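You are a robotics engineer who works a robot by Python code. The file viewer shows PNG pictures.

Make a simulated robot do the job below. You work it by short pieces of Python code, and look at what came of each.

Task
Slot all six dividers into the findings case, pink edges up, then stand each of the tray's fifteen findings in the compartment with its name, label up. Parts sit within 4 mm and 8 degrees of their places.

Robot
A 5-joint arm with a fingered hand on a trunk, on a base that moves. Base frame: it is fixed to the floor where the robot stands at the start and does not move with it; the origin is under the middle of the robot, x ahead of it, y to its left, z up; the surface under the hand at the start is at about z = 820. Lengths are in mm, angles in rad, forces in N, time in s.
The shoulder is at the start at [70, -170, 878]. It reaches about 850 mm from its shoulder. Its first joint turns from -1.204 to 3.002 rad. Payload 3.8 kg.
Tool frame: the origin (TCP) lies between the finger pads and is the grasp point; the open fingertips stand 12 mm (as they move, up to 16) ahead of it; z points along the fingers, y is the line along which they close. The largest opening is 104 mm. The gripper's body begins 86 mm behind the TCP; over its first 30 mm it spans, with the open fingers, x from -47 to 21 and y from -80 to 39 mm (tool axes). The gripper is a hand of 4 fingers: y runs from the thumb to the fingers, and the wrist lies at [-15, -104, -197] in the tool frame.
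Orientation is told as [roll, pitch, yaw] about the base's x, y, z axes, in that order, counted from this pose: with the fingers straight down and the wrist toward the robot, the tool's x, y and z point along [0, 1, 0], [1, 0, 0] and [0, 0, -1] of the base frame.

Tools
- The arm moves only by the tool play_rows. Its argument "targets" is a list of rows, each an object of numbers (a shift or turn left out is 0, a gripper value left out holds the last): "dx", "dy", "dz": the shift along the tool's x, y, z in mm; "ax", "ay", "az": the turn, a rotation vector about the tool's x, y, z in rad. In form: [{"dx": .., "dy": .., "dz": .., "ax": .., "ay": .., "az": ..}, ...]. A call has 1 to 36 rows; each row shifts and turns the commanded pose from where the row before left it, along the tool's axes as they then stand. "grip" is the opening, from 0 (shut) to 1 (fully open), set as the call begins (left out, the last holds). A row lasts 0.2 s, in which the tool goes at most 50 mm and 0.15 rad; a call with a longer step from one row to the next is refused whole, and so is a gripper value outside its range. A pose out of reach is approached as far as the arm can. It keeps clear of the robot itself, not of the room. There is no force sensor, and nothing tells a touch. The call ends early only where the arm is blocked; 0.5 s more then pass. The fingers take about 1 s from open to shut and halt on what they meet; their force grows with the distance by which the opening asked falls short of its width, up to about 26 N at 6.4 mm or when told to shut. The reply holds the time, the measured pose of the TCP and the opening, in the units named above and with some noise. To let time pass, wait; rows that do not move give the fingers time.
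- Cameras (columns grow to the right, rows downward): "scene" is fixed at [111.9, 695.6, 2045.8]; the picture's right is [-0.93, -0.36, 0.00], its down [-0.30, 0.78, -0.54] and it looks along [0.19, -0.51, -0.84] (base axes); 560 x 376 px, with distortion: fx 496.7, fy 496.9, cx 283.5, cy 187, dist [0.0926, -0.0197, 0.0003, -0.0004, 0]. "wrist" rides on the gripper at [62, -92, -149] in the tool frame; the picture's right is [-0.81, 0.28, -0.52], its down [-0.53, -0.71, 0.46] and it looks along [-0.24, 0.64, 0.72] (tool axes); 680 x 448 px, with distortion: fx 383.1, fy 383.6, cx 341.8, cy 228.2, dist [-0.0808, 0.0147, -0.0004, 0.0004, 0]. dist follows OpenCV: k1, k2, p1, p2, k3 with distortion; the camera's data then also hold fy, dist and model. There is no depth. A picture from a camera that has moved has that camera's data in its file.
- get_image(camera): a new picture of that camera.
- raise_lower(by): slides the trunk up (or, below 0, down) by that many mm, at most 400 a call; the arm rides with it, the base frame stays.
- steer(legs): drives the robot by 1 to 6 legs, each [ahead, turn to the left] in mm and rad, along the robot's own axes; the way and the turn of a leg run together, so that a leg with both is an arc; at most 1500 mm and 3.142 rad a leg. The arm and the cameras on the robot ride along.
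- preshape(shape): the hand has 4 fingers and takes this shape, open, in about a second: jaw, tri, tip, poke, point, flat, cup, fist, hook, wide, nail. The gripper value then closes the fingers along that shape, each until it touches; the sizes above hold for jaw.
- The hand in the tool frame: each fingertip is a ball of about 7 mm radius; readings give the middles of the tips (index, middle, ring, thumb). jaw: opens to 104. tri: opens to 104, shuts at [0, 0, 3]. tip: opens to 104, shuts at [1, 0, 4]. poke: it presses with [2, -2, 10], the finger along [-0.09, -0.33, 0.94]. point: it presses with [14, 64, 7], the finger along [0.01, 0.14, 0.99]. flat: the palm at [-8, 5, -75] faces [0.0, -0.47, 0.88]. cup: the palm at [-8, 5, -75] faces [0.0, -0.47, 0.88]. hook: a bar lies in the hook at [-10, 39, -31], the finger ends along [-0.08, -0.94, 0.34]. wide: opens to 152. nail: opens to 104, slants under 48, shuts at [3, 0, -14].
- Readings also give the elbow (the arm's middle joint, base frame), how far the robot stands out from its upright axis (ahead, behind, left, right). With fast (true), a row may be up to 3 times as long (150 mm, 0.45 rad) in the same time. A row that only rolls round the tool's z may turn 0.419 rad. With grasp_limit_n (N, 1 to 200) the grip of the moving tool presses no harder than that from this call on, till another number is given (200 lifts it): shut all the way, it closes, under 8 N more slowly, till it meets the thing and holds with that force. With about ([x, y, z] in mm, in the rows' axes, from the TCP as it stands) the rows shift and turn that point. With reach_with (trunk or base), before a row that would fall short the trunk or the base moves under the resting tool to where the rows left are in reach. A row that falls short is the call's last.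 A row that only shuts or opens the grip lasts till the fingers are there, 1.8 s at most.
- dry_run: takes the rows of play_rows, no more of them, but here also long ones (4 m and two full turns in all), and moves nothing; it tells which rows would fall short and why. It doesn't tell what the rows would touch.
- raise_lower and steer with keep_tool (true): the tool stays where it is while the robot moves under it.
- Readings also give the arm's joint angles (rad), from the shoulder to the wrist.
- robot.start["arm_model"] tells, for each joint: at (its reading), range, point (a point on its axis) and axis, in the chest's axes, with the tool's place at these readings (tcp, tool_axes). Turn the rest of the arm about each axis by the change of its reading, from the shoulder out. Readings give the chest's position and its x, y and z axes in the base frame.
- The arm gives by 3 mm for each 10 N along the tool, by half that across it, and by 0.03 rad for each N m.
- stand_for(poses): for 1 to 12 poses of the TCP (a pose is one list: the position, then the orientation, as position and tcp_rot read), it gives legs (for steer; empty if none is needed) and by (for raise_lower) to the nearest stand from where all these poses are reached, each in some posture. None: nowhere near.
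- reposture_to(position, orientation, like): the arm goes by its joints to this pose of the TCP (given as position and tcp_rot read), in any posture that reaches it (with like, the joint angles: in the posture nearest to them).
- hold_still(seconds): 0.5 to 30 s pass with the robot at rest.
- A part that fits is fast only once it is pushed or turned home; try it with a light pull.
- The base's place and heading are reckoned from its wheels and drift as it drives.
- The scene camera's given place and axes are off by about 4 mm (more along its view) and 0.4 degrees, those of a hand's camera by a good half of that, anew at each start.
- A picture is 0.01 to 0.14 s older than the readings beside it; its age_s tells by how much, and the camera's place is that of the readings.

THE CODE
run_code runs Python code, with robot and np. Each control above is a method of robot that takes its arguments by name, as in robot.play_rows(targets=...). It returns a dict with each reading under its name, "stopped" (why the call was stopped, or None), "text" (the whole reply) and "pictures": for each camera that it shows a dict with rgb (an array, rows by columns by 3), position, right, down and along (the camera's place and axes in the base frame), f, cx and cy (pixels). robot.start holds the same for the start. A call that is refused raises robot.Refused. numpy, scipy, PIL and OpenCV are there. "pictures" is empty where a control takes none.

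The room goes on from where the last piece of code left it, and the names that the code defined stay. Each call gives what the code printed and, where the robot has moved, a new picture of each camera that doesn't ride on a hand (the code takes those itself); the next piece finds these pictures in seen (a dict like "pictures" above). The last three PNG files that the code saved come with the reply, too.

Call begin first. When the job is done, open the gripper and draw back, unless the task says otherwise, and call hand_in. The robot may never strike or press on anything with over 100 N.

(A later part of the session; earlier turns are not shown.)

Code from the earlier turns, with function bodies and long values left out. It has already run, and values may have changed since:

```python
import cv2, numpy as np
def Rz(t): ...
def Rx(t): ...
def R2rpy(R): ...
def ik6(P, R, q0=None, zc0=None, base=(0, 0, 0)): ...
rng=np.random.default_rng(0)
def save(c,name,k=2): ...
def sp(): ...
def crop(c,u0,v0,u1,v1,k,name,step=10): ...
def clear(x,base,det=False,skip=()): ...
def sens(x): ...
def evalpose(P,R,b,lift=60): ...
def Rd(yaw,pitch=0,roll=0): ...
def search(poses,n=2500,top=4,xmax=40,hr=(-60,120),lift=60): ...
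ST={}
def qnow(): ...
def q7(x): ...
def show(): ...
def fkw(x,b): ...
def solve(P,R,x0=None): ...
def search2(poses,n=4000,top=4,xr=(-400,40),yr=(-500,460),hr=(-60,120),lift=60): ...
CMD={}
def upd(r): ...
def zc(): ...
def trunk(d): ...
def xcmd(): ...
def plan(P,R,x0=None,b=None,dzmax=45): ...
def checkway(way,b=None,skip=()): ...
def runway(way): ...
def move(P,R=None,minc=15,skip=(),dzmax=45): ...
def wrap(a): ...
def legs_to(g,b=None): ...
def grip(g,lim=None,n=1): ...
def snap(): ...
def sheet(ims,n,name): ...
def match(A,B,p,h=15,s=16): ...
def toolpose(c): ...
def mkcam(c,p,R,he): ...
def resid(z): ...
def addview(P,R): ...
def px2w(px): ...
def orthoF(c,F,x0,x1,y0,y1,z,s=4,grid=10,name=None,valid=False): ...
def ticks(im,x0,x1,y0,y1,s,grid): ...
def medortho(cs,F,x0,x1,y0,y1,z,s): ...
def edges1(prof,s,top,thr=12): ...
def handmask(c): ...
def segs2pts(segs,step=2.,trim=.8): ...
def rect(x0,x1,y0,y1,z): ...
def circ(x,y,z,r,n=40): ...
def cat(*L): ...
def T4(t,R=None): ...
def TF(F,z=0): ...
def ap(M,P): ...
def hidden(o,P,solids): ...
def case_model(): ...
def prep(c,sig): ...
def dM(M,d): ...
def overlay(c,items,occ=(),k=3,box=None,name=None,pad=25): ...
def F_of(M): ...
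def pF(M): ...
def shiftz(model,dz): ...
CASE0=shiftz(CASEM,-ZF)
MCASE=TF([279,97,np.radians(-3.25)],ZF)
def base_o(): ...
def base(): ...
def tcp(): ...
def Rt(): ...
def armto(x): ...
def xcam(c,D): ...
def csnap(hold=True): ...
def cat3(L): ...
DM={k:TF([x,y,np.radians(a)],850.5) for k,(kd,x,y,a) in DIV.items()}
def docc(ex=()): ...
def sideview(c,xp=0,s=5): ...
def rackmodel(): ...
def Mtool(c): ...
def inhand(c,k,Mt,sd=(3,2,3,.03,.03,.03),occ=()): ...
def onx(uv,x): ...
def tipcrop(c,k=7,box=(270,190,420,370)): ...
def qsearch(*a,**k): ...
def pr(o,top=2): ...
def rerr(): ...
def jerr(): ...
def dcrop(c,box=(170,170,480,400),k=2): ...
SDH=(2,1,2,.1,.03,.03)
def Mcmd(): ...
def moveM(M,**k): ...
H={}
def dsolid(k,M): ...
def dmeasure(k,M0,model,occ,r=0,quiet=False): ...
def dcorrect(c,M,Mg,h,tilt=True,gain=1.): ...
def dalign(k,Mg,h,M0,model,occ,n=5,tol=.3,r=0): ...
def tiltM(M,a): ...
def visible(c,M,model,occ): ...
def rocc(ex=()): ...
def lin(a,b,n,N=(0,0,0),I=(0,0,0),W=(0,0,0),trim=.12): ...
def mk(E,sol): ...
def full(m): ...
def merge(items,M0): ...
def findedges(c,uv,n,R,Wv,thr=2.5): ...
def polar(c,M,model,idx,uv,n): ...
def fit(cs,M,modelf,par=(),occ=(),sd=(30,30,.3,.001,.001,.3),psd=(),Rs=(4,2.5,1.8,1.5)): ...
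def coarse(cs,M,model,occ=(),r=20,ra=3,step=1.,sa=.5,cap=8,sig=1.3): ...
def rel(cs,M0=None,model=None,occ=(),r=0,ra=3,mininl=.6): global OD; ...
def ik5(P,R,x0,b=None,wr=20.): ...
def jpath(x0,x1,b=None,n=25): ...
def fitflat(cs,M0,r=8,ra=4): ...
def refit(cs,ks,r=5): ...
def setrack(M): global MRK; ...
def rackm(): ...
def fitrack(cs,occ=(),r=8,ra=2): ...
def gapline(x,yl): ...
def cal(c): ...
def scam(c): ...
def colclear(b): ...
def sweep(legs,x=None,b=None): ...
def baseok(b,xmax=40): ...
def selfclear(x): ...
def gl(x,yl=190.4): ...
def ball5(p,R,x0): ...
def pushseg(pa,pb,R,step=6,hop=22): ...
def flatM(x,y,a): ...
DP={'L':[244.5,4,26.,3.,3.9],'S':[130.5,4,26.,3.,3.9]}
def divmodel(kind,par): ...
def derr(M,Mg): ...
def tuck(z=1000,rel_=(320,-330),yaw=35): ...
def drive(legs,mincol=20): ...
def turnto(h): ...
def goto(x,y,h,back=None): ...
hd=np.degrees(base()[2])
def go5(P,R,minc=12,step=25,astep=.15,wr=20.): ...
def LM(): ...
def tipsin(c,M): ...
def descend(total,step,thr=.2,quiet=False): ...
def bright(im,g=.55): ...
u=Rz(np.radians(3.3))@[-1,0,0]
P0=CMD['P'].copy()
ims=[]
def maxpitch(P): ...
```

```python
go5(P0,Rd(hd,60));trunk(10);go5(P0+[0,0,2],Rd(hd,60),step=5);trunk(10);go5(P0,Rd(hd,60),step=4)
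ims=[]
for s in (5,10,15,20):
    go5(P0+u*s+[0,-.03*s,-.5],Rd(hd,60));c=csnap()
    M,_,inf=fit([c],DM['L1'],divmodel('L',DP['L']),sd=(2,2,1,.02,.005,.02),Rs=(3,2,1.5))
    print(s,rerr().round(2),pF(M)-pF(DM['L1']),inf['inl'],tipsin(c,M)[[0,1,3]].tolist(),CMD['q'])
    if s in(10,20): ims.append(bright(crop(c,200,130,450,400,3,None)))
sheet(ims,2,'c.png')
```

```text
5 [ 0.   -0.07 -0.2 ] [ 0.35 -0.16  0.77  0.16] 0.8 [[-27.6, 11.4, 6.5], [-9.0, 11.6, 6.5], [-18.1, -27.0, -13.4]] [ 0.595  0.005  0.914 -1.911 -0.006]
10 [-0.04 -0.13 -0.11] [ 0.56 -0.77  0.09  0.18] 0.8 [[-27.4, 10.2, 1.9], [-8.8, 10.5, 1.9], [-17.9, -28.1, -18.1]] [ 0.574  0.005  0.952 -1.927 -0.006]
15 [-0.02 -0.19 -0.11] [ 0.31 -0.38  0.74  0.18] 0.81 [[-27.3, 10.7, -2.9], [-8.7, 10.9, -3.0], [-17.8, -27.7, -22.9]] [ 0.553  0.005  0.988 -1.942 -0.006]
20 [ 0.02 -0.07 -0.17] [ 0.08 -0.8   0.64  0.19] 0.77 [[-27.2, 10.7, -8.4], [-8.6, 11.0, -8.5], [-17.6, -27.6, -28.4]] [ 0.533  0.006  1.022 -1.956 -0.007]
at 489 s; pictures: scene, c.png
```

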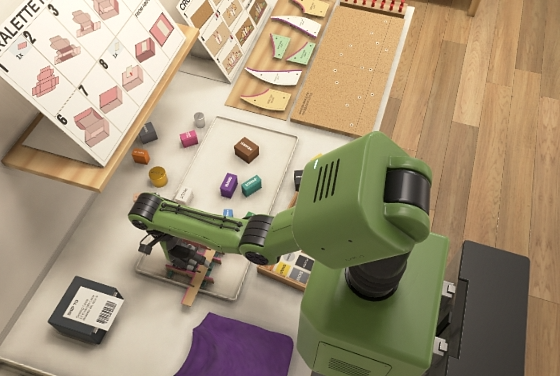

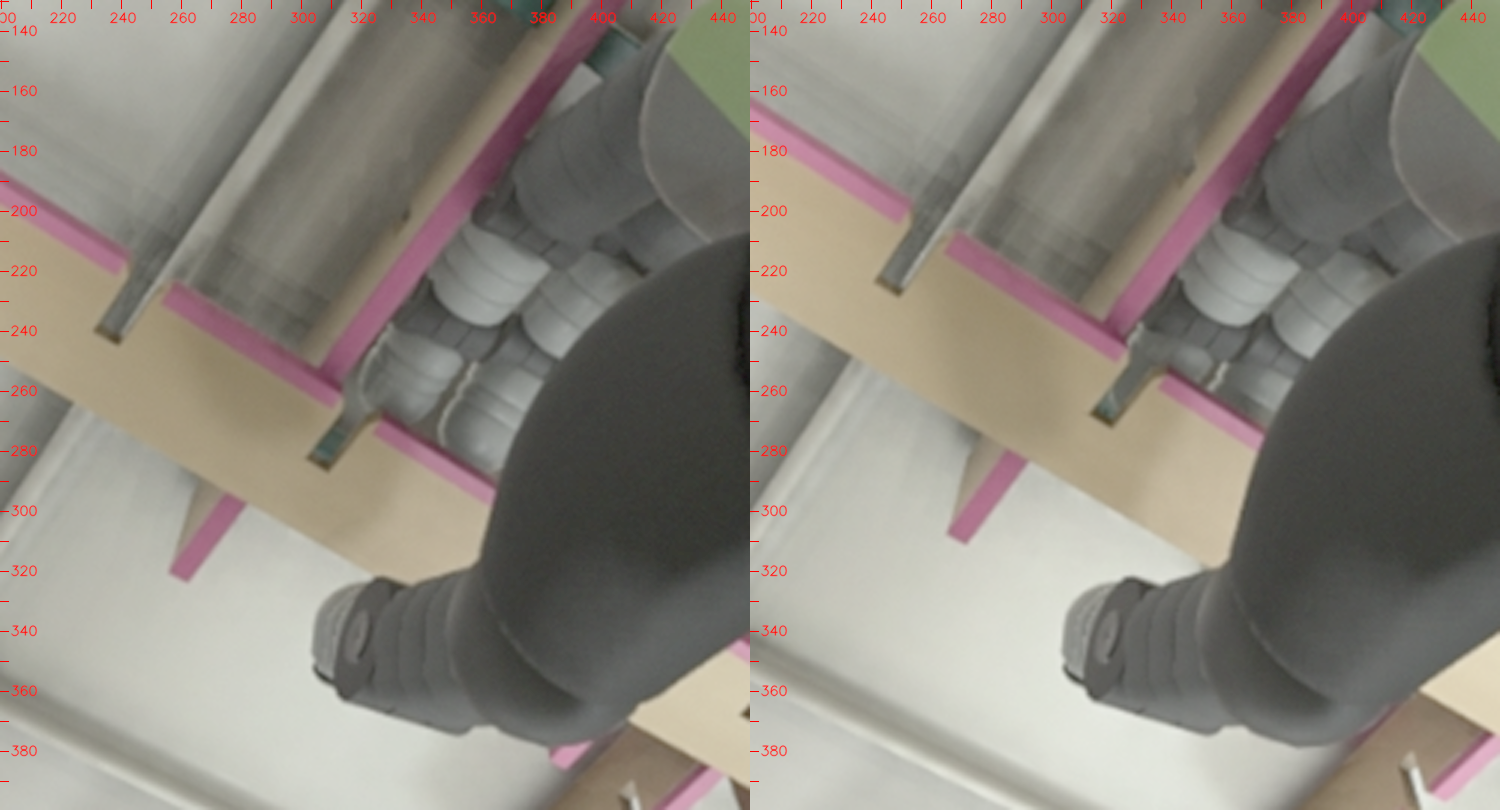

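```python
def rollM(M,a,z=-26.): return M@T4([0,0,z])@T4([0,0,0],Rx(np.radians(a)))@T4([0,0,-z])
def track(c,M,k,angs=(0,4,8,12,-4),r=3):
    m=divmodel(k[0],DP[k[0]]);best=None
    for a in angs:
        M1,s=coarse([c],rollM(M,a),m,r=r,ra=1.5,step=1);M1,_,inf=fit([c],M1,m,sd=(3,3,3,.08,.04,.03),Rs=(5,3,2,1.5))
        if best is None or inf['inl']>best[0]: best=(inf['inl'],M1)
    return best[1],best[0]
ims=[]
for g in (.235,.19,.145,.10):
    grip(g,n=2);c=csnap();M,q=track(c,M,'L1')
    print(g,ST['opening'],q,pF(M),'pink up %.1f'%np.degrees(np.arcsin(M[2,2])),'len tilt %.1f'%np.degrees(M[2,0]),tipsin(c,M)[[0,1,3]].tolist())
    ims.append(c['rgb'][80:448,60:560])
sheet(ims,2,'c.png')
```

```text
0.235 25.6 0.78 [500.58 253.87 856.91 -87.06] pink up 1.0 len tilt 0.5 [[-26.0, 8.3, -9.1], [-8.5, 10.0, -9.0], [-17.5, -26.5, -27.5]]
0.19 20.0 0.85 [498.89 253.91 860.54 -86.42] pink up 9.1 len tilt 0.5 [[-26.6, 8.9, -9.8], [-8.9, 9.1, -9.6], [-18.2, -24.0, -21.0]]
0.145 16.6 0.85 [497.01 254.05 863.42 -85.91] pink up 16.1 len tilt 0.7 [[-26.8, 9.6, -10.3], [-9.1, 9.0, -10.5], [-17.2, -20.0, -16.2]]
0.1 9.6 0.85 [493.92 253.92 866.19 -84.34] pink up 21.8 len tilt 0.4 [[-25.7, 8.5, -8.5], [-8.8, 8.4, -9.4], [-18.6, -16.0, -12.1]]
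at 495 s; pictures: scene, c.png
```

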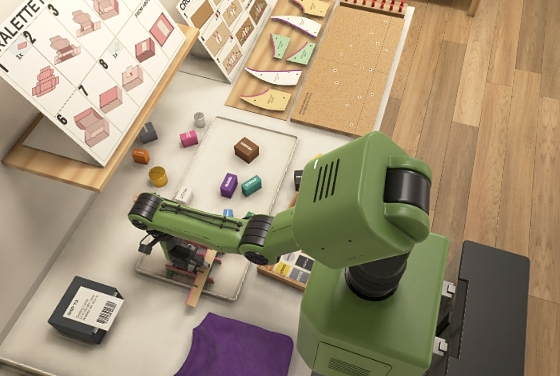

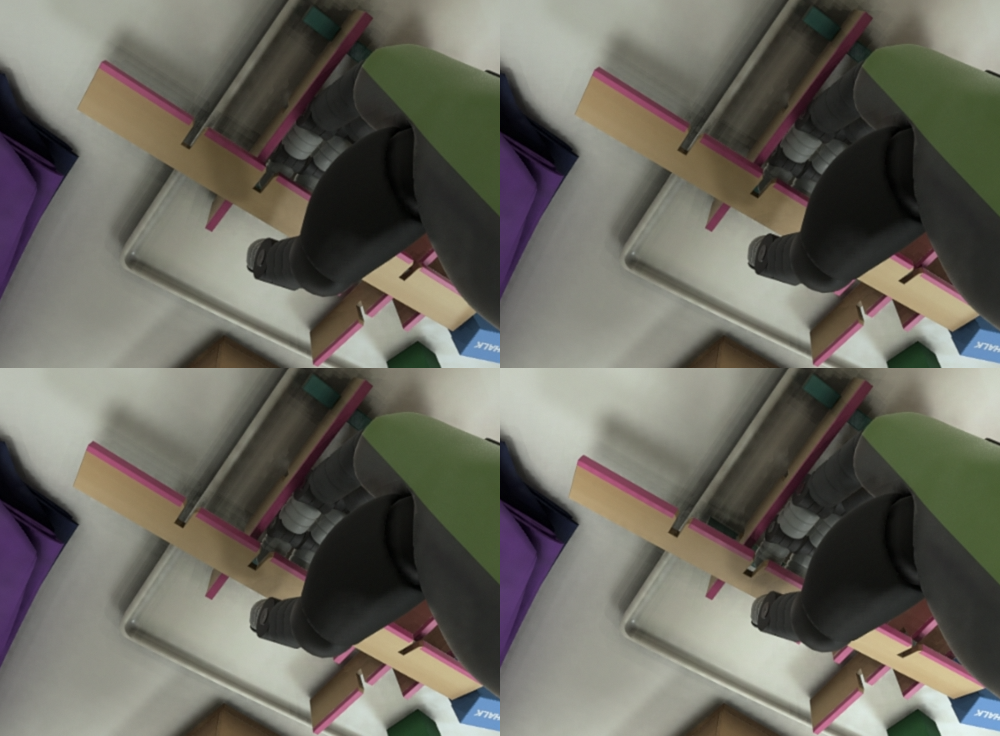

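```python
ims=[]
for g in (.062,.02):
    grip(g,lim=5,n=3);c=csnap();M,q=track(c,M,'L1')
    print(g,ST['opening'],q,pF(M),'pink up %.1f'%np.degrees(np.arcsin(M[2,2])),'len tilt %.1f'%np.degrees(M[2,0]),tipsin(c,M)[[0,1,3]].tolist())
    ims.append(c['rgb'][80:448,60:560])
H['Mt']=np.linalg.inv(Mtool(c))@M
def watch(k,n=1,dt=0):
    for i in range(n):
        if dt: upd(robot.hold_still(seconds=dt))
        c=csnap();H['Mt'],M=inhand(c,k,H['Mt'],SDH);print('     t',ST['t'],ST['opening'],ST['fingertips'])
    return c,M
c,M=watch('L1',2,1.5);trunk(4);c,M=watch('L1',4,2);ims.append(c['rgb'][80:448,60:560])
sheet(ims,2,'c.png')
```

```text
0.062 6.0 0.83 [492.04 253.67 867.67 -83.15] pink up 24.6 len tilt 0.1 [[-26.3, 10.0, -8.0], [-8.3, 9.6, -8.7], [-18.1, -12.1, -9.0]]
0.02 3.0 0.85 [491.3  253.31 868.75 -84.29] pink up 25.6 len tilt 0.5 [[-25.9, 7.8, -8.7], [-10.6, 7.9, -10.1], [-18.2, -6.9, -8.1]]
in hand [-17.82   0.06  -5.39] rot [ 2.07 -0.98 -0.8 ] 242 0.87 0.15 [0.247 0.326 0.445]
     t 500.3 3.2 [[8.2, 8.0, 3.8], [-7.5, 7.9, 5.0], [-25.0, -7.2, -58.8], [-0.2, -8.3, 3.1]]
in hand [-18.04  -0.08  -4.38] rot [ 2.26 -0.56 -0.44] 247 0.86 0.15 [0.217 0.29  0.399]
     t 502.3 0.1 [[8.2, 8.0, 3.8], [-9.7, 7.2, 5.7], [-24.6, -6.6, -56.5], [-0.2, -8.3, 3.1]]
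in hand [-18.26   0.02  -4.15] rot [ 0.89  0.2  -1.42] 244 0.86 0.16 [0.33  0.388 0.595]
     t 505.5 0.1 [[8.2, 8.0, 3.8], [-9.7, 7.2, 5.7], [-24.6, -6.9, -55.3], [-0.2, -8.3, 3.1]]
in hand [-18.33  -0.04  -4.23] rot [ 0.82  0.25 -1.45] 244 0.86 0.14 [0.331 0.387 0.596]
     t 508.0 0.1 [[8.2, 8.0, 3.8], [-9.7, 7.2, 5.7], [-24.6, -6.9, -55.3], [-0.2, -8.3, 3.1]]
in hand [-18.38  -0.1   -4.32] rot [ 0.81  0.3  -1.48] 244 0.86 0.14 [0.332 0.387 0.598]
     t 510.5 0.1 [[8.2, 8.0, 3.8], [-9.7, 7.2, 5.7], [-24.6, -6.9, -55.3], [-0.2, -8.3, 3.1]]
in hand [-18.37  -0.09  -4.32] rot [ 0.82  0.29 -1.47] 244 0.86 0.14 [0.333 0.387 0.6  ]
     t 513.0 0.1 [[8.2, 8.0, 3.8], [-9.7, 7.2, 5.7], [-24.6, -6.9, -55.3], [-0.2, -8.3, 3.1]]
at 513 s; pictures: scene, c.png
```

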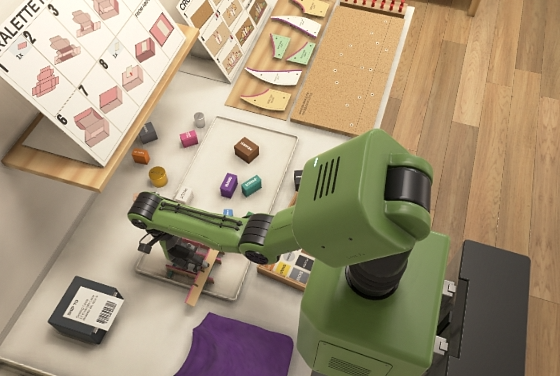

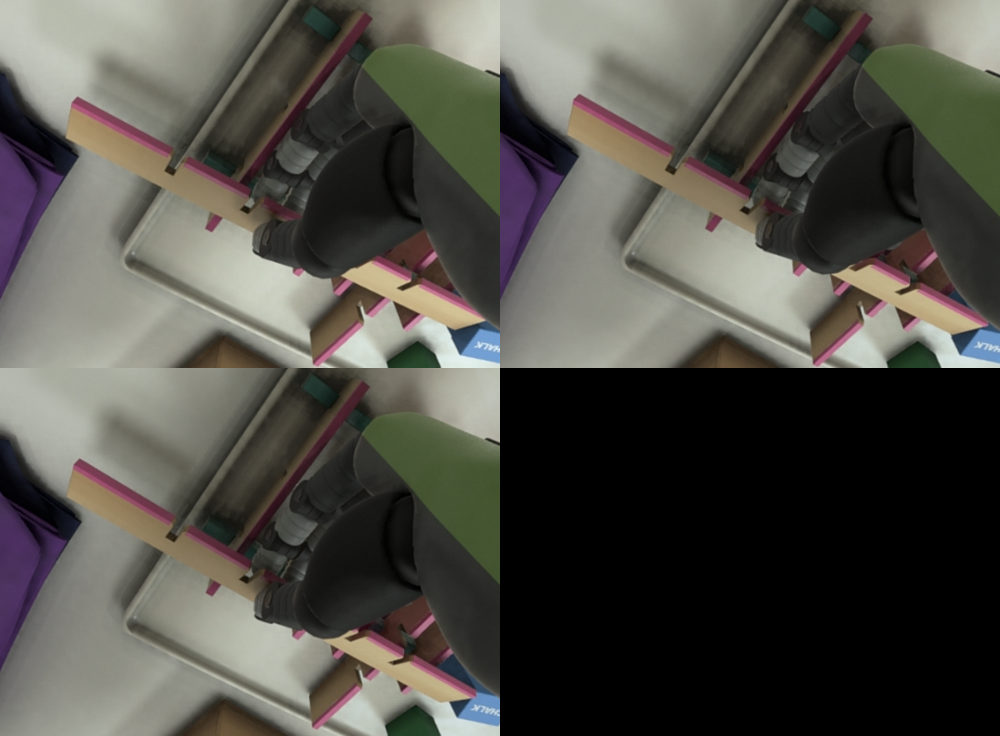

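```python
trunk(12);go5(CMD['P']+[-5,0,22],Rd(hd,45));go5((480,272,925),Rd(hd,0));c,M=watch('L1');save(c,'w.png')
def Mgoal(k,pos):
    if k[0]=='L': return MCASE@T4([pos,0,26.],Rz(np.pi/2))
    return MCASE@T4([0,pos,26.])
Tg=Mgoal('L1',32)@np.linalg.inv(H['Mt']);print(Tg[:3,3],np.degrees(R2rpy(Tg[:3,:3])))
o=qsearch([(Tg[:3,3],Tg[:3,:3])],n=3000,xr=(-150,40),yr=(-450,100),hr=(50,110));pr(o,6)
```

```text
in hand [-18.47  -0.14  -3.42] rot [ 1.76  1.88 -0.55] 242 0.86 0.1 [0.328 0.381 0.516]
     t 522.0 0.1 [[8.2, 8.0, 3.8], [-9.7, 7.2, 5.7], [-24.6, -6.9, -55.3], [0.0, -9.3, 4.6]]
[309.478  76.89  849.636] [ -1.873  -1.773 176.227]
  2.64 n=448 [  12. -332.   92.] [  -0.9     2.16    1.8     0.61    0.92 1182.39] m0.25 c119 [1.4 4.2 3.8]
  2.62 n=448 [   6. -274.   85.] [  -0.91    2.21    1.93    0.54    0.86 1185.41] m0.25 c119 [1.5 3.7 3.9]
  2.60 n=448 [  -7. -307.   88.] [  -0.9     2.2     1.82    0.63    0.89 1177.84] m0.26 c119 [1.5 4.4 3.9]
  2.59 n=448 [  -4. -371.   95.] [  -0.9     2.14    1.66    0.73    0.94 1174.3 ] m0.25 c119 [1.5 5.  4. ]
  2.57 n=448 [   2. -278.   87.] [  -0.94    2.18    1.89    0.54    0.83 1198.74] m0.21 c119 [1.3 3.5 3.7]
  2.56 n=448 [   5. -341.   91.] [  -0.87    2.18    1.77    0.66    0.94 1169.21] m0.28 c119 [1.6 4.7 4. ]
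at 522 s; pictures: scene, w.png
```

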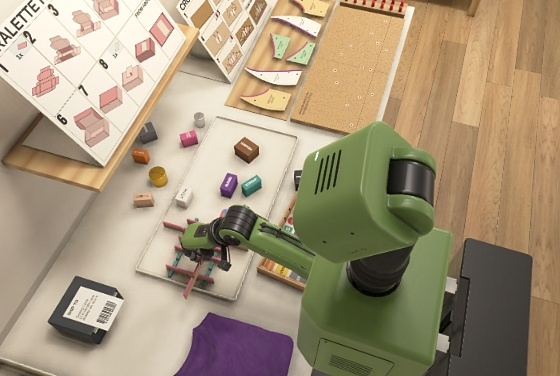

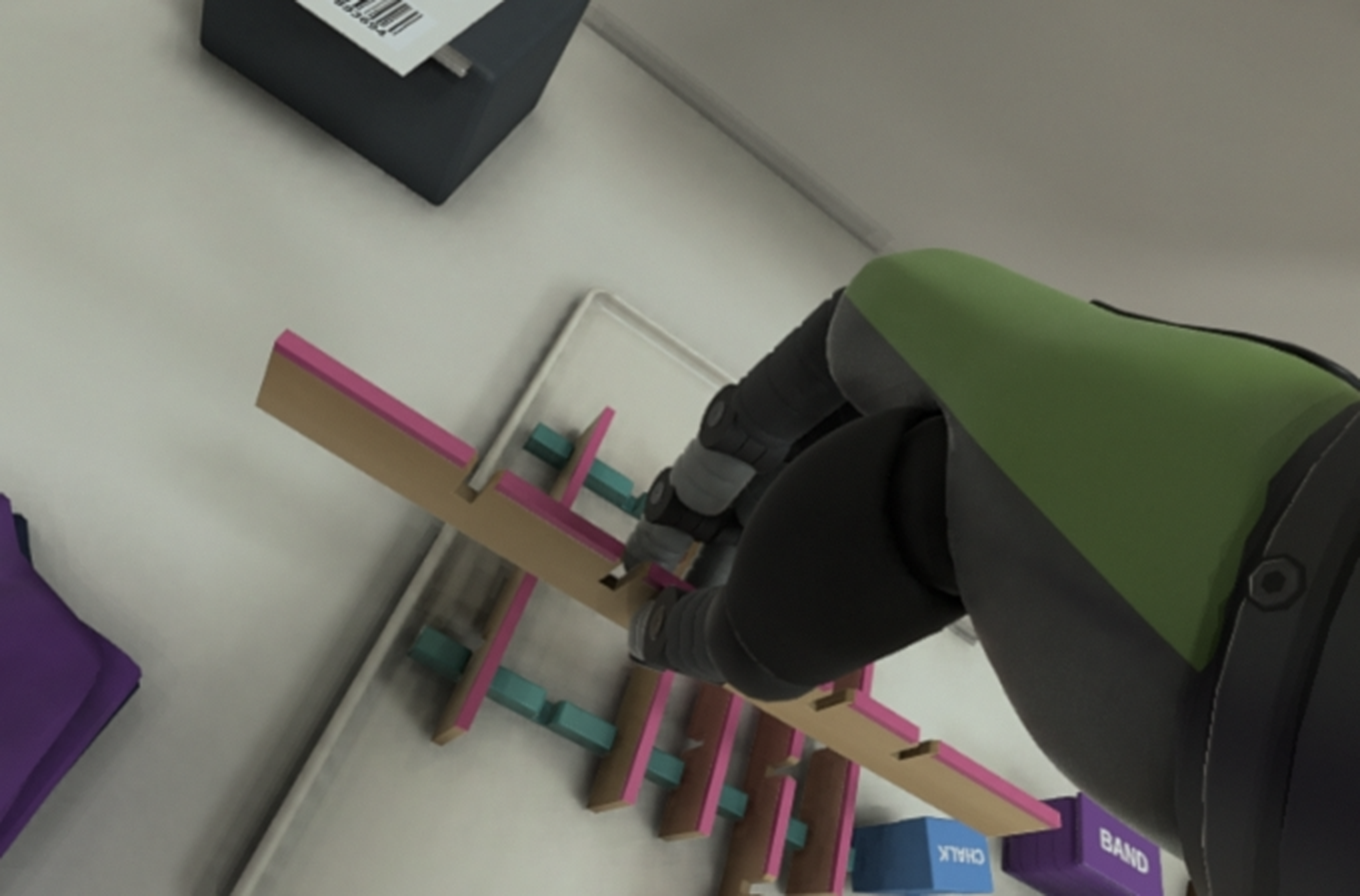

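```python
trunk(1420-CMD['zc'])
b=base();Pt=Rz(b[2])@[330,-330,975]+[b[0],b[1],0];xt,e=ik6(Pt,Rd(np.degrees(b[2])+40),[-.99,1.64,2.06,-.14,1.13],1420,b);print(xt,e)
x0=xcmd();x1=xt.copy();x1[5]=x0[5];c_,sc,Ps=jpath(x0,x1);print(c_,sc,Ps[:,2].min(),Ps[-1])
assert Ps[:,2].min()>940 and c_>30
armto(x1);c,M=watch('L1')
drive([[-110,0]]);turnto(95);c,M=watch('L1');show()
```

```text
[  -0.991    1.704    2.027   -0.055    1.125 1403.336] 0.0002741872835122768
148.7326032104247 2.365250206396013 942.1919338437474 [390.138  93.705 991.664]
Traceback (most recent call last):
  File "code79", line 6, in <module>
    armto(x1);c,M=watch('L1')
    ~~~~~^^^^
  File "code26", line 13, in armto
    r=upd(robot.reposture_to(position=P.tolist(),orientation=R2rpy(R).tolist(),like=q7(x)))
          ~~~~~~~~~~~~~~~~~~^^^^^^^^^^^^^^^^^^^^^^^^^^^^^^^^^^^^^^^^^^^^^^^^^^^^^^^^^^^^^^
Refused: it found no way there; nothing moved
at 523 s; pictures: scene
```

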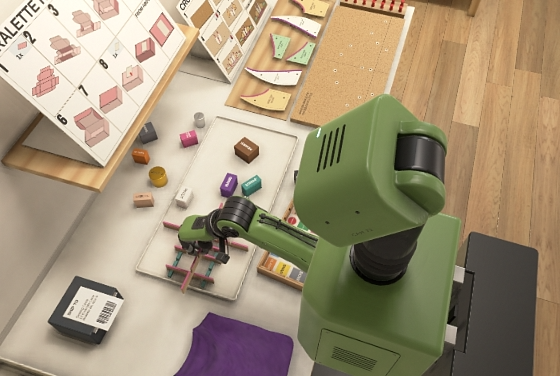

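```python
def jmove(x1,n=5,zmin=930,minc=25):
    x0=xcmd();x1=np.r_[x1[:5],x0[5]];c_,sc,Ps=jpath(x0,x1)
    if Ps[:,2].min()<zmin or c_<minc: raise RuntimeError('jmove z %.0f c %.0f'%(Ps[:,2].min(),c_))
    for t in np.linspace(0,1,n+1)[1:]: armto(x0+(x1-x0)*t)
jmove(x1);c,M=watch('L1')
drive([[-110,0]]);turnto(95);c,M=watch('L1');show()
```

```text
in hand [-19.11  -0.28  -2.76] rot [ 2.17  3.68 -0.52] 243 0.85 0.05 [0.092 0.49  0.526]
     t 530.2 0.1 [[8.2, 8.0, 3.8], [-9.7, 7.2, 5.7], [-24.6, -6.9, -55.3], [0.0, -9.3, 4.6]]
Traceback (most recent call last):
  File "code80", line 7, in <module>
    drive([[-110,0]]);turnto(95);c,M=watch('L1');show()
                      ~~~~~~^^^^
  File "code63", line 32, in turnto
    if abs(t)>.008: drive([[0,t]])
                    ~~~~~^^^^^^^^^
  File "code63", line 26, in drive
    if c<30 or col<min(mincol,colclear(np.array(base()))-.5): raise RuntimeError('drive clearance %.0f %.0f'%(c,col))
                                                              ^^^^^^^^^^^^^^^^^^^^^^^^^^^^^^^^^^^^^^^^^^^^^^^^^^^^^^^
RuntimeError: drive clearance 5 61
at 532 s; pictures: scene
```

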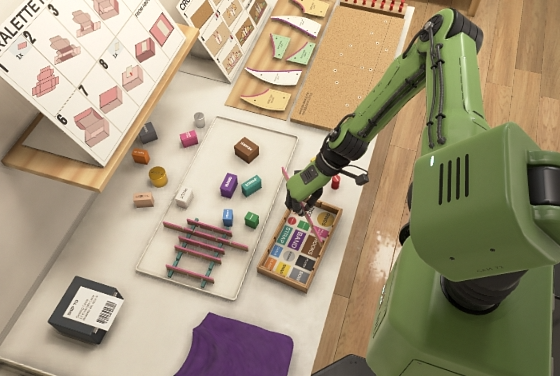

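```python
for g in [(-20,-300,88),(-30,-280,86),(-40,-300,88),(-20,-260,84)]:
    e=evalpose(Tg[:3,3],Tg[:3,:3],(g[0],g[1],np.radians(g[2])));print(g,e[1].round(2),np.round(e[5],1),round(colclear(np.array((g[0],g[1],np.radians(g[2]))))))
def route(g,b=None,x=None,minc=35,mincol=25,n=400):
    b=np.array(base() if b is None else b);g=np.array([g[0],g[1],np.radians(g[2])]);cand=[]
    mc=min(mincol,colclear(b)-.5,colclear(g)-.5)
    def cost(l): return sum(abs(d)+abs(t)*250+60 for d,t in l if abs(d)>1 or abs(t)>.01)
    for l in legs_to(g,b): cand.append(l)
    for i in range(n):
        m=np.array([rng.uniform(-420,20),rng.uniform(min(b[1],g[1])-150,min(440,max(b[1],g[1])+150))])
        d1=m-b[:2];d2=g[:2]-m;L1=np.linalg.norm(d1);L2_=np.linalg.norm(d2)
        for s1 in(1,-1):
            for s2 in(1,-1):
                h1=np.arctan2(*(s1*d1)[::-1]);h2=np.arctan2(*(s2*d2)[::-1])
                if not(-1.2<h1<2.3 and -1.2<h2<2.3):continue
                cand.append([[0,h1-b[2]],[s1*L1,0],[0,h2-h1],[s2*L2_,0],[0,g[2]-h2]])
    cand.sort(key=cost)
    for l in cand[:150]:
        hs=b[2]+np.cumsum([t for d,t in l])
        if hs.min()<-1.3 or hs.max()>2.4: continue
        c_,col,e=sweep(l,x,b)
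        if c_>=minc and col>=mc: return l
    raise RuntimeError('no route')
l=route((-20,-290,87));print(np.round(l,2),sweep(l))
```

```text
(-20, -300, 88) [  -0.95    2.16    1.78    0.64    0.84 1196.73] [1.3 4.1 3.8] 65
(-30, -280, 86) [  -0.97    2.16    1.79    0.64    0.8  1204.47] [1.3 3.9 3.7] 77
(-40, -300, 88) [  -0.97    2.14    1.71    0.7     0.8  1203.86] [1.2 4.2 3.8] 85
(-20, -260, 84) [  -0.96    2.19    1.87    0.58    0.79 1203.65] [1.3 3.6 3.7] 69
[[   0.      1.48]
 [-173.46    0.  ]
 [   0.      0.14]
 [-522.19    0.  ]
 [   0.     -0.15]] (np.float64(46.16995430210784), np.float64(50.808664609487636), array([ -20.   , -290.   ,    1.518]))
at 532 s; pictures: none, as the robot has not moved
```

```python
def runroute(l):
    b=np.array(base());W=[]
    for d,t in l:
        b=b+[d*np.cos(b[2]),d*np.sin(b[2]),t]
        if abs(d)>1: W.append((b[:2].copy(),np.sign(d)))
    for p,s in W:
        for it in range(2):
            d=p-np.array(base()[:2]);h=np.arctan2(*(s*d)[::-1])
            if abs(wrap(h-base()[2]))*np.linalg.norm(d)>5: turnto(np.degrees(h))
        bb=base();drive([[(p-np.array(bb[:2]))@[np.cos(bb[2]),np.sin(bb[2])],0]])
    turnto(np.degrees(b[2]))
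    if abs(wrap(b[2]-base()[2]))>.025: turnto(np.degrees(b[2]))
l=route((-20,-290,87),minc=85,n=1500);print(np.round(l,2),sweep(l))
runroute(l);show();c,M=watch('L1');save(c,'w.png')
c=rel([c],occ=[dsolid('L1',M)],r=30,ra=4)[0];show()
```

```text
[[   0.      1.29]
 [ -90.02    0.  ]
 [   0.      0.34]
 [-608.86    0.  ]
 [   0.     -0.16]] (np.float64(87.56246021397965), np.float64(49.44524504415946), array([ -20.   , -290.   ,    1.518]))
tcp [332.486  20.89  992.1  ] rpy [  0.2   0.1 128.2] open 0.1 base [ -16.7 -288.4   86.7] q [  -0.993    1.709    2.021   -0.047    1.127 1420.4  ] t 543.5
in hand [-19.39  -0.32  -2.6 ] rot [ 2.74  4.61 -0.37] 243 0.8 0.11 [0.521 0.132 0.557]
     t 544.0 0.1 [[8.2, 8.0, 3.8], [-9.7, 7.2, 5.7], [-24.6, -6.9, -55.3], [0.0, -9.3, 4.6]]
rel [ 7.13  5.26 -0.18  1.34] score 0.89 531 0.99 0.13
tcp [323.135  14.583 992.2  ] rpy [  0.2   0.1 128.2] open 0.1 base [ -32.9 -286.7   85.3] q [  -0.993    1.709    2.021   -0.047    1.127 1420.4  ] t 544.0
at 544 s; pictures: scene, w.png
```

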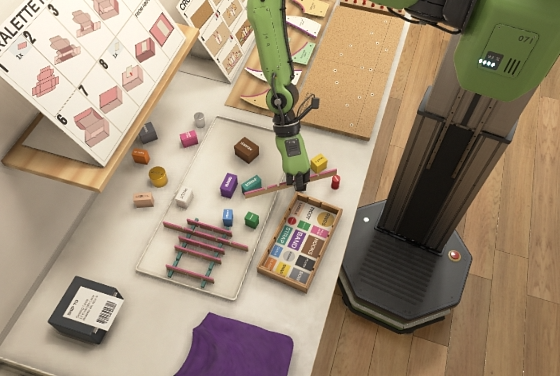

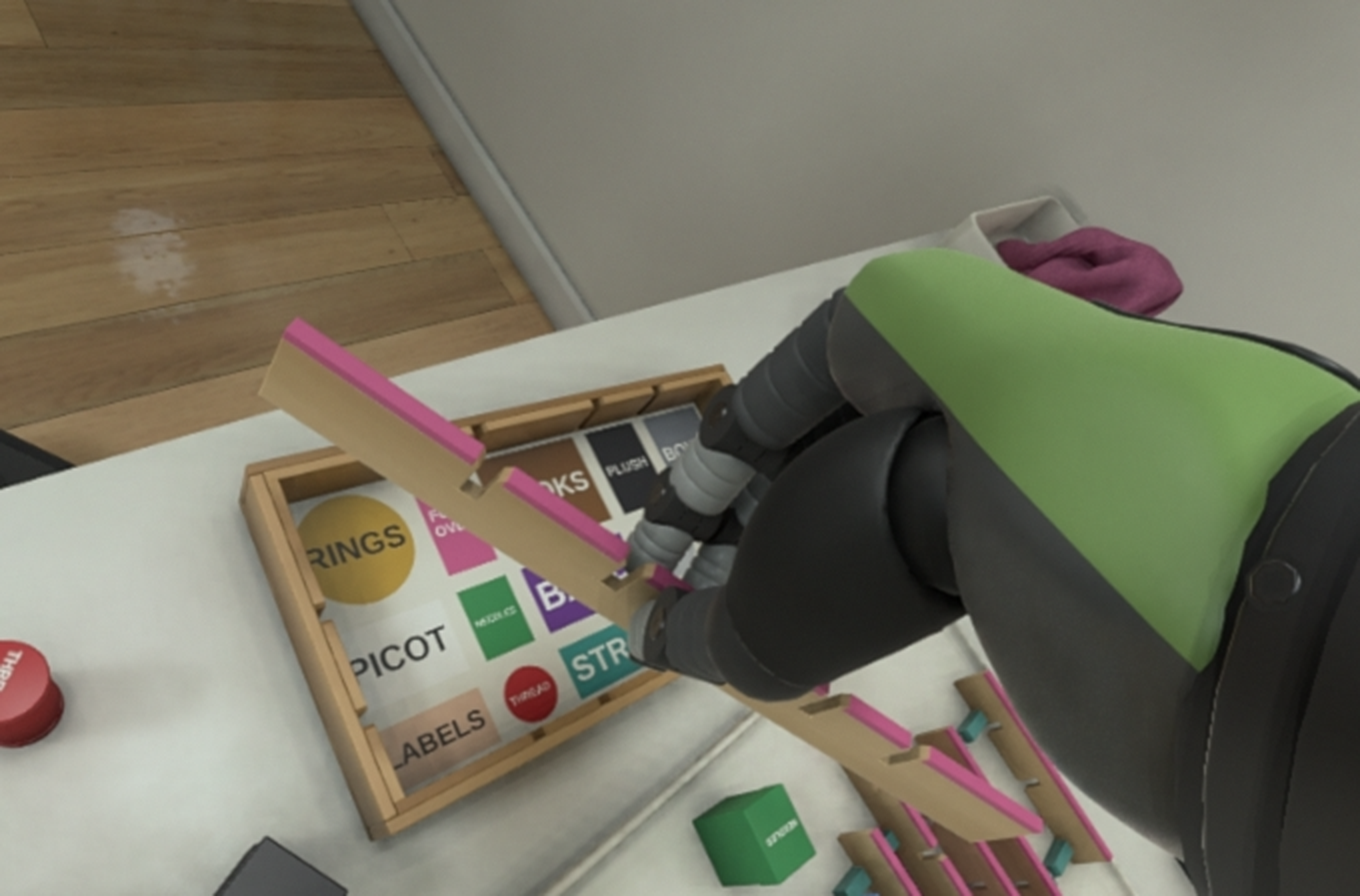

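```python
Mg=Mgoal('L1',32)
Tg=T4([0,0,60])@Mg@np.linalg.inv(H['Mt']);moveM(Tg,dzmax=30)
c,M=dalign('L1',Mg,45,MCASE,CASE0,[],n=2)
c,M=dalign('L1',Mg,31.5,MCASE,CASE0,[],n=6,tol=.25)
overlay(c,[(M,divmodel('L',DP['L'])),(MCASE,CASE0)],[dsolid('L1',M)],k=2,box=(0,0,680,448),name='c1.png');
```

```text
in hand [-19.84  -0.15  -1.84] rot [ 2.92  6.18 -0.38] 241 0.83 0.14 [0.457 0.263 0.579]
rel [ 0.41  0.14  0.46 -0.04] score 0.00 554 0.93 0.18
 err [-1.27  0.35 58.97] rot [-0.05  1.59 -0.  ] worst y 0.36 open 0.1
in hand [-19.75  -0.06  -1.67] rot [ 2.86  6.23 -0.34] 241 0.88 0.12 [0.43  0.244 0.549]
rel [ 0.09  0.16  0.14 -0.05] score 0.00 549 0.93 0.23
 err [ 0.01  0.06 45.25] rot [-0.13  0.24 -0.09] worst y 0.25 open 0.1
in hand [-19.73  -0.05  -1.65] rot [ 2.84  6.21 -0.33] 241 0.87 0.13 [0.431 0.246 0.55 ]
rel [-0.07 -0.03  0.16  0.  ] score 0.00 549 0.93 0.22
 err [ 0.02  0.01 45.16] rot [-0.1   0.23 -0.11] worst y 0.24 open 0.1
in hand [-19.57   0.08  -1.45] rot [ 2.92  6.1  -0.23] 241 0.84 0.11 [0.455 0.252 0.578]
rel [-0.47  0.2   0.93  0.07] score 0.00 545 0.95 0.25
 err [-0.13  1.   30.61] rot [ 0.01 -0.33 -0.19] worst y 1.40 open 0.1
in hand [-19.58   0.06  -1.47] rot [ 2.97  6.14 -0.25] 241 0.85 0.11 [0.459 0.263 0.586]
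rel [ 0.39 -0.64  0.27  0.  ] score 0.00 547 0.94 0.24
 err [ 0.35 -0.3  31.7 ] rot [-0.1   0.22  0.35] worst y 1.04 open 0.1
in hand [-19.57   0.12  -1.38] rot [ 3.02  6.13 -0.22] 241 0.86 0.13 [0.442 0.253 0.557]
rel [-0.44  0.64  0.88  0.03] score 0.00 545 0.95 0.25
 err [-0.81 -0.38 31.35] rot [ 0.07 -0.24 -0.21] worst y 0.83 open 0.1
in hand [-19.52   0.14  -1.34] rot [ 3.01  6.13 -0.19] 241 0.85 0.11 [0.453 0.255 0.573]
rel [ 0.47  0.16  1.32 -0.02] score 0.00 546 0.95 0.25
 err [ 0.23  0.23 31.36] rot [-0.16  0.22 -0.23] worst y 0.72 open 0.1
in hand [-19.45   0.21  -1.22] rot [ 3.11  6.14 -0.16] 241 0.83 0.13 [0.473 0.263 0.599]
rel [-0.27 -0.33  0.45 -0.05] score 0.00 549 0.93 0.24
 err [ 0.43  0.09 32.03] rot [ 0.03 -0.2   0.23] worst y 0.57 open 0.1
at 568 s; pictures: scene, c1.png
```

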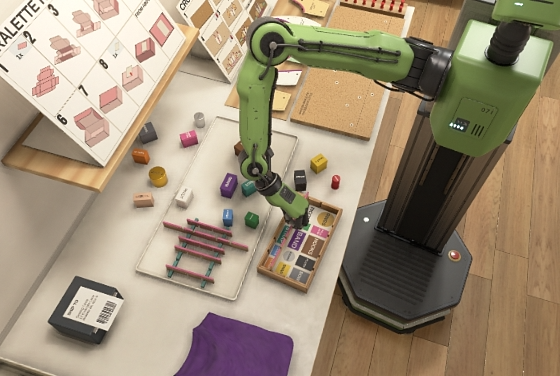

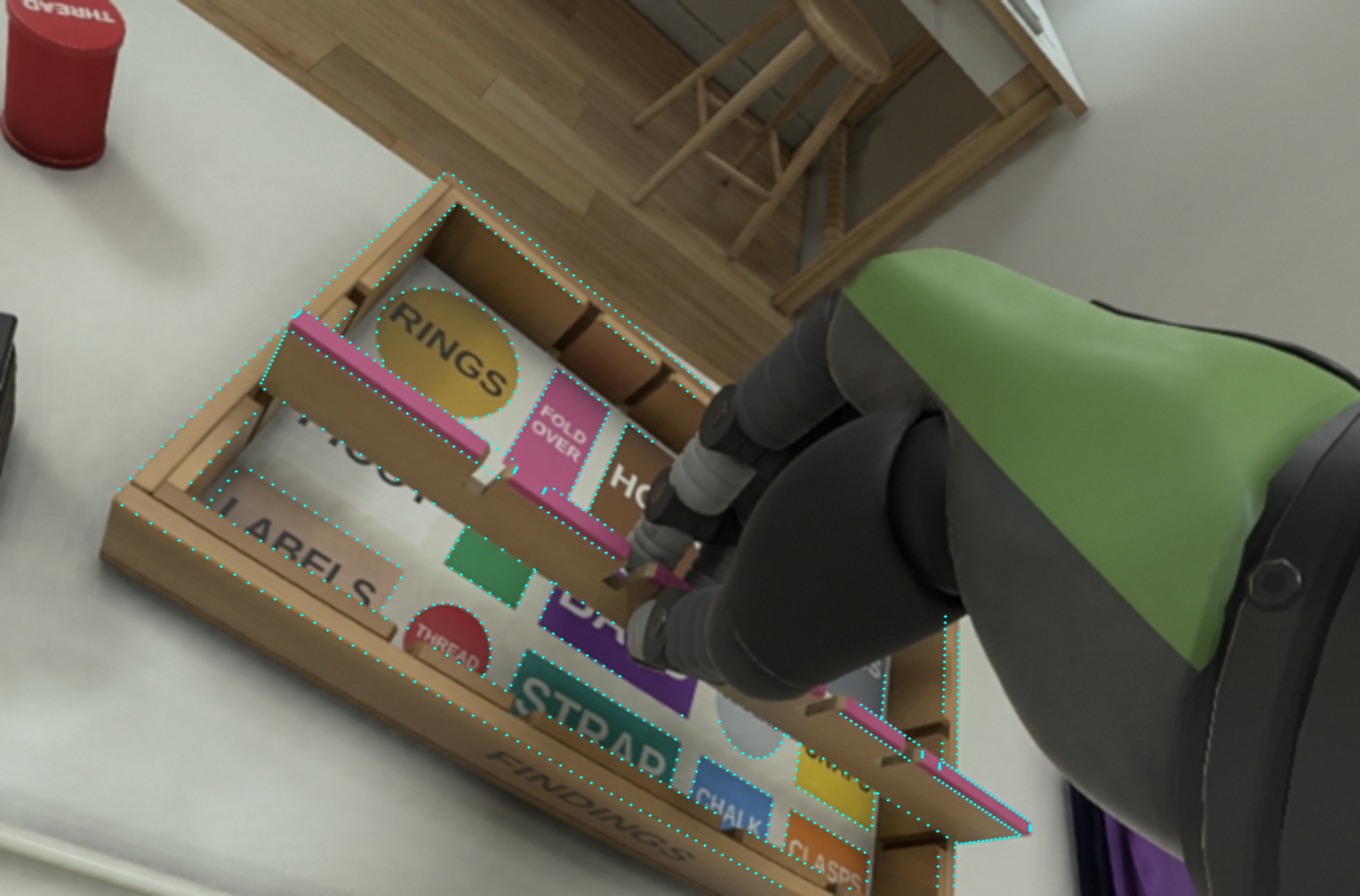

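```python
def dstep(k,Mg,d,occ=()):
    trunk(-d);c,M=dmeasure(k,MCASE,CASE0,occ);bc,rv=derr(M,Mg);print('  => err',bc.round(2),'rot',rv.round(2),'hand',rerr().round(2));return c,M,bc,rv
ims=[]
for d in (4,2.5,2.5):
    c,M,bc,rv=dstep('L1',Mg,d);ims.append(np.hstack([crop(c,100,140,200,240,5,None),crop(c,430,348,530,448,5,None)]))
sheet(ims,1,'c.png')
```

```text
in hand [-19.33   0.36  -1.  ] rot [ 3.11  6.01 -0.06] 241 0.83 0.14 [0.468 0.262 0.59 ]
rel [ 0.16 -0.04  0.37  0.01] score 0.00 560 0.93 0.25
  => err [ 0.48 -0.03 27.56] rot [ 0.11 -0.27  0.16] hand [-0.04  0.17  0.1 ]
in hand [-19.26   0.41  -0.66] rot [3.11 6.26 0.18] 242 0.85 0.16 [0.477 0.264 0.595]
rel [-0.41 -0.43  0.75  0.  ] score 0.00 559 0.94 0.24
  => err [ 0.04 -0.01 24.74] rot [ 0.07 -0.02 -0.09] hand [-0.04  0.17  0.1 ]
in hand [-19.23   0.52  -0.55] rot [3.26 6.22 0.14] 242 0.84 0.15 [0.499 0.271 0.625]
rel [ 0.41  0.66  0.39 -0.06] score 0.00 556 0.94 0.25
  => err [-0.18  0.39 22.09] rot [-0.14 -0.11 -0.06] hand [ 0.07  0.16 -0.02]
at 572 s; pictures: scene, c.png
```

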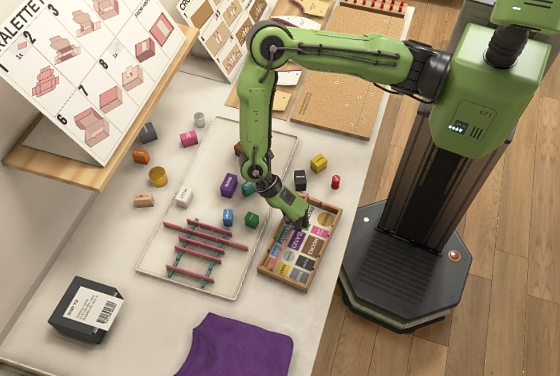

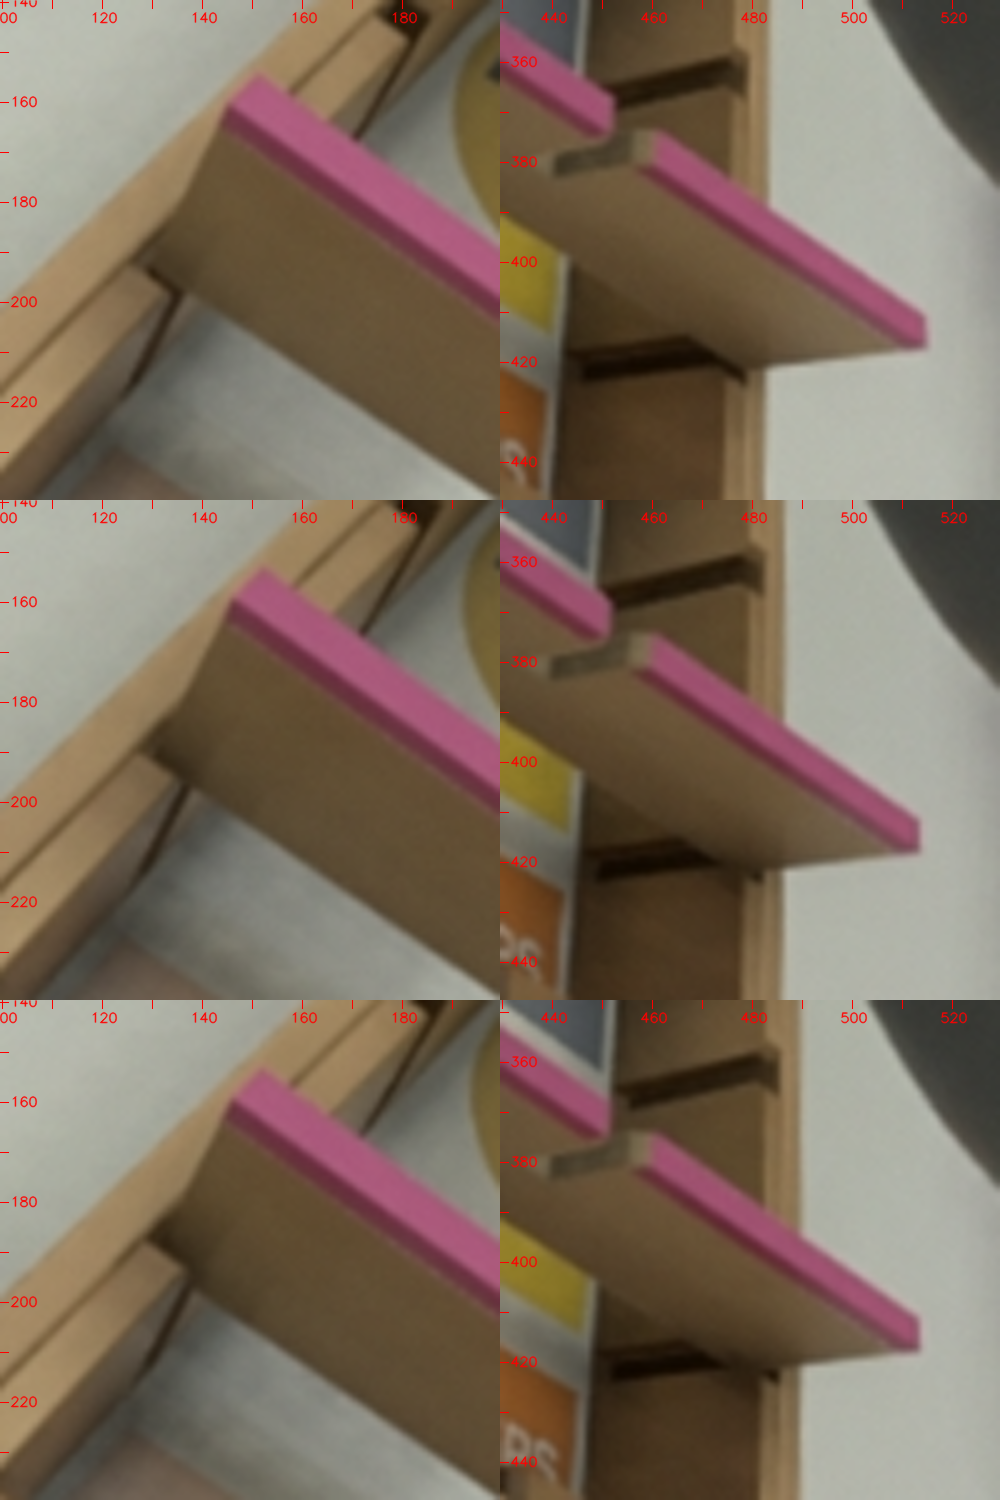

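```python
for d in (6,6,5):
    c,M,bc,rv=dstep('L1',Mg,d)
c,M,bc,rv=dstep('L1',Mg,max(bc[2]-.3,0.5))
grip(.085,n=3);trunk(15);trunk(35);c=csnap()
PLACED={}
def casemodel(): return merge([(np.eye(4),CASE0)]+[(np.linalg.inv(MCASE)@M_,divmodel(k[0],DP[k[0]])) for k,M_ in PLACED.items()],np.eye(4))
def pocc(ex=()): return [dsolid(k,M_) for k,M_ in PLACED.items() if k not in ex]
def dcheck(c,k,Mg):
    c=rel([c],occ=pocc([k])+[dsolid(k,Mg)])[0]
    M,_,inf=fit([c],Mg,divmodel(k[0],DP[k[0]]),occ=pocc([k])+[(MCASE,*s) for s in CASE0[2]],sd=(.7,.3,3,.01,.03,.003),Rs=(4,3,2,1.5));print(k,'sits',*[a.round(2) for a in derr(M,Mg)],inf['inl'],inf['n']);return c,M
c,M=dcheck(c,'L1',Mg);save(c,'w.png')
```

```text
in hand [-19.02   0.85   0.07] rot [3.61 6.29 0.53] 241 0.79 0.19 [0.509 0.277 0.628]
rel [-0.45 -0.28  0.8   0.11] score 0.00 554 0.95 0.25
  => err [ 0.35  0.79 15.29] rot [-0.38 -0.01 -0.47] hand [ 0.02  0.16 -0.02]
in hand [-18.88   0.77  -0.13] rot [3.43 6.11 0.55] 241 0.75 0.21 [0.538 0.294 0.667]
rel [-0.06  0.23  0.76  0.04] score 0.00 544 0.94 0.28
  => err [0.17 0.42 9.29] rot [-0.16 -0.21 -0.52] hand [ 0.07  0.16 -0.02]
in hand [-19.28   0.3   -0.72] rot [3.31 6.4  0.61] 242 0.79 0.18 [0.491 0.266 0.604]
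rel [ 0.5  -0.11  0.72 -0.01] score 0.00 514 0.93 0.27
  => err [ 0.01 -0.29  4.95] rot [-0.18  0.05 -0.61] hand [ 0.13  0.22 -0.08]
in hand [-19.73  -0.51  -2.17] rot [3.29 6.53 0.23] 241 0.73 0.16 [0.515 0.272 0.638]
rel [-0.02 -0.05  0.85 -0.03] score 0.00 507 0.92 0.29
  => err [ 0.19 -1.19  2.23] rot [-0.08  0.19 -0.18] hand [0.14 0.27 0.04]
rel [-0.02  0.18  0.73 -0.02] score 0.00 587 0.94 0.2
L1 sits [ 0.21 -0.34  0.03] [-0.79 -0.01  0.06] 0.47 262
at 581 s; pictures: scene, w.png
```

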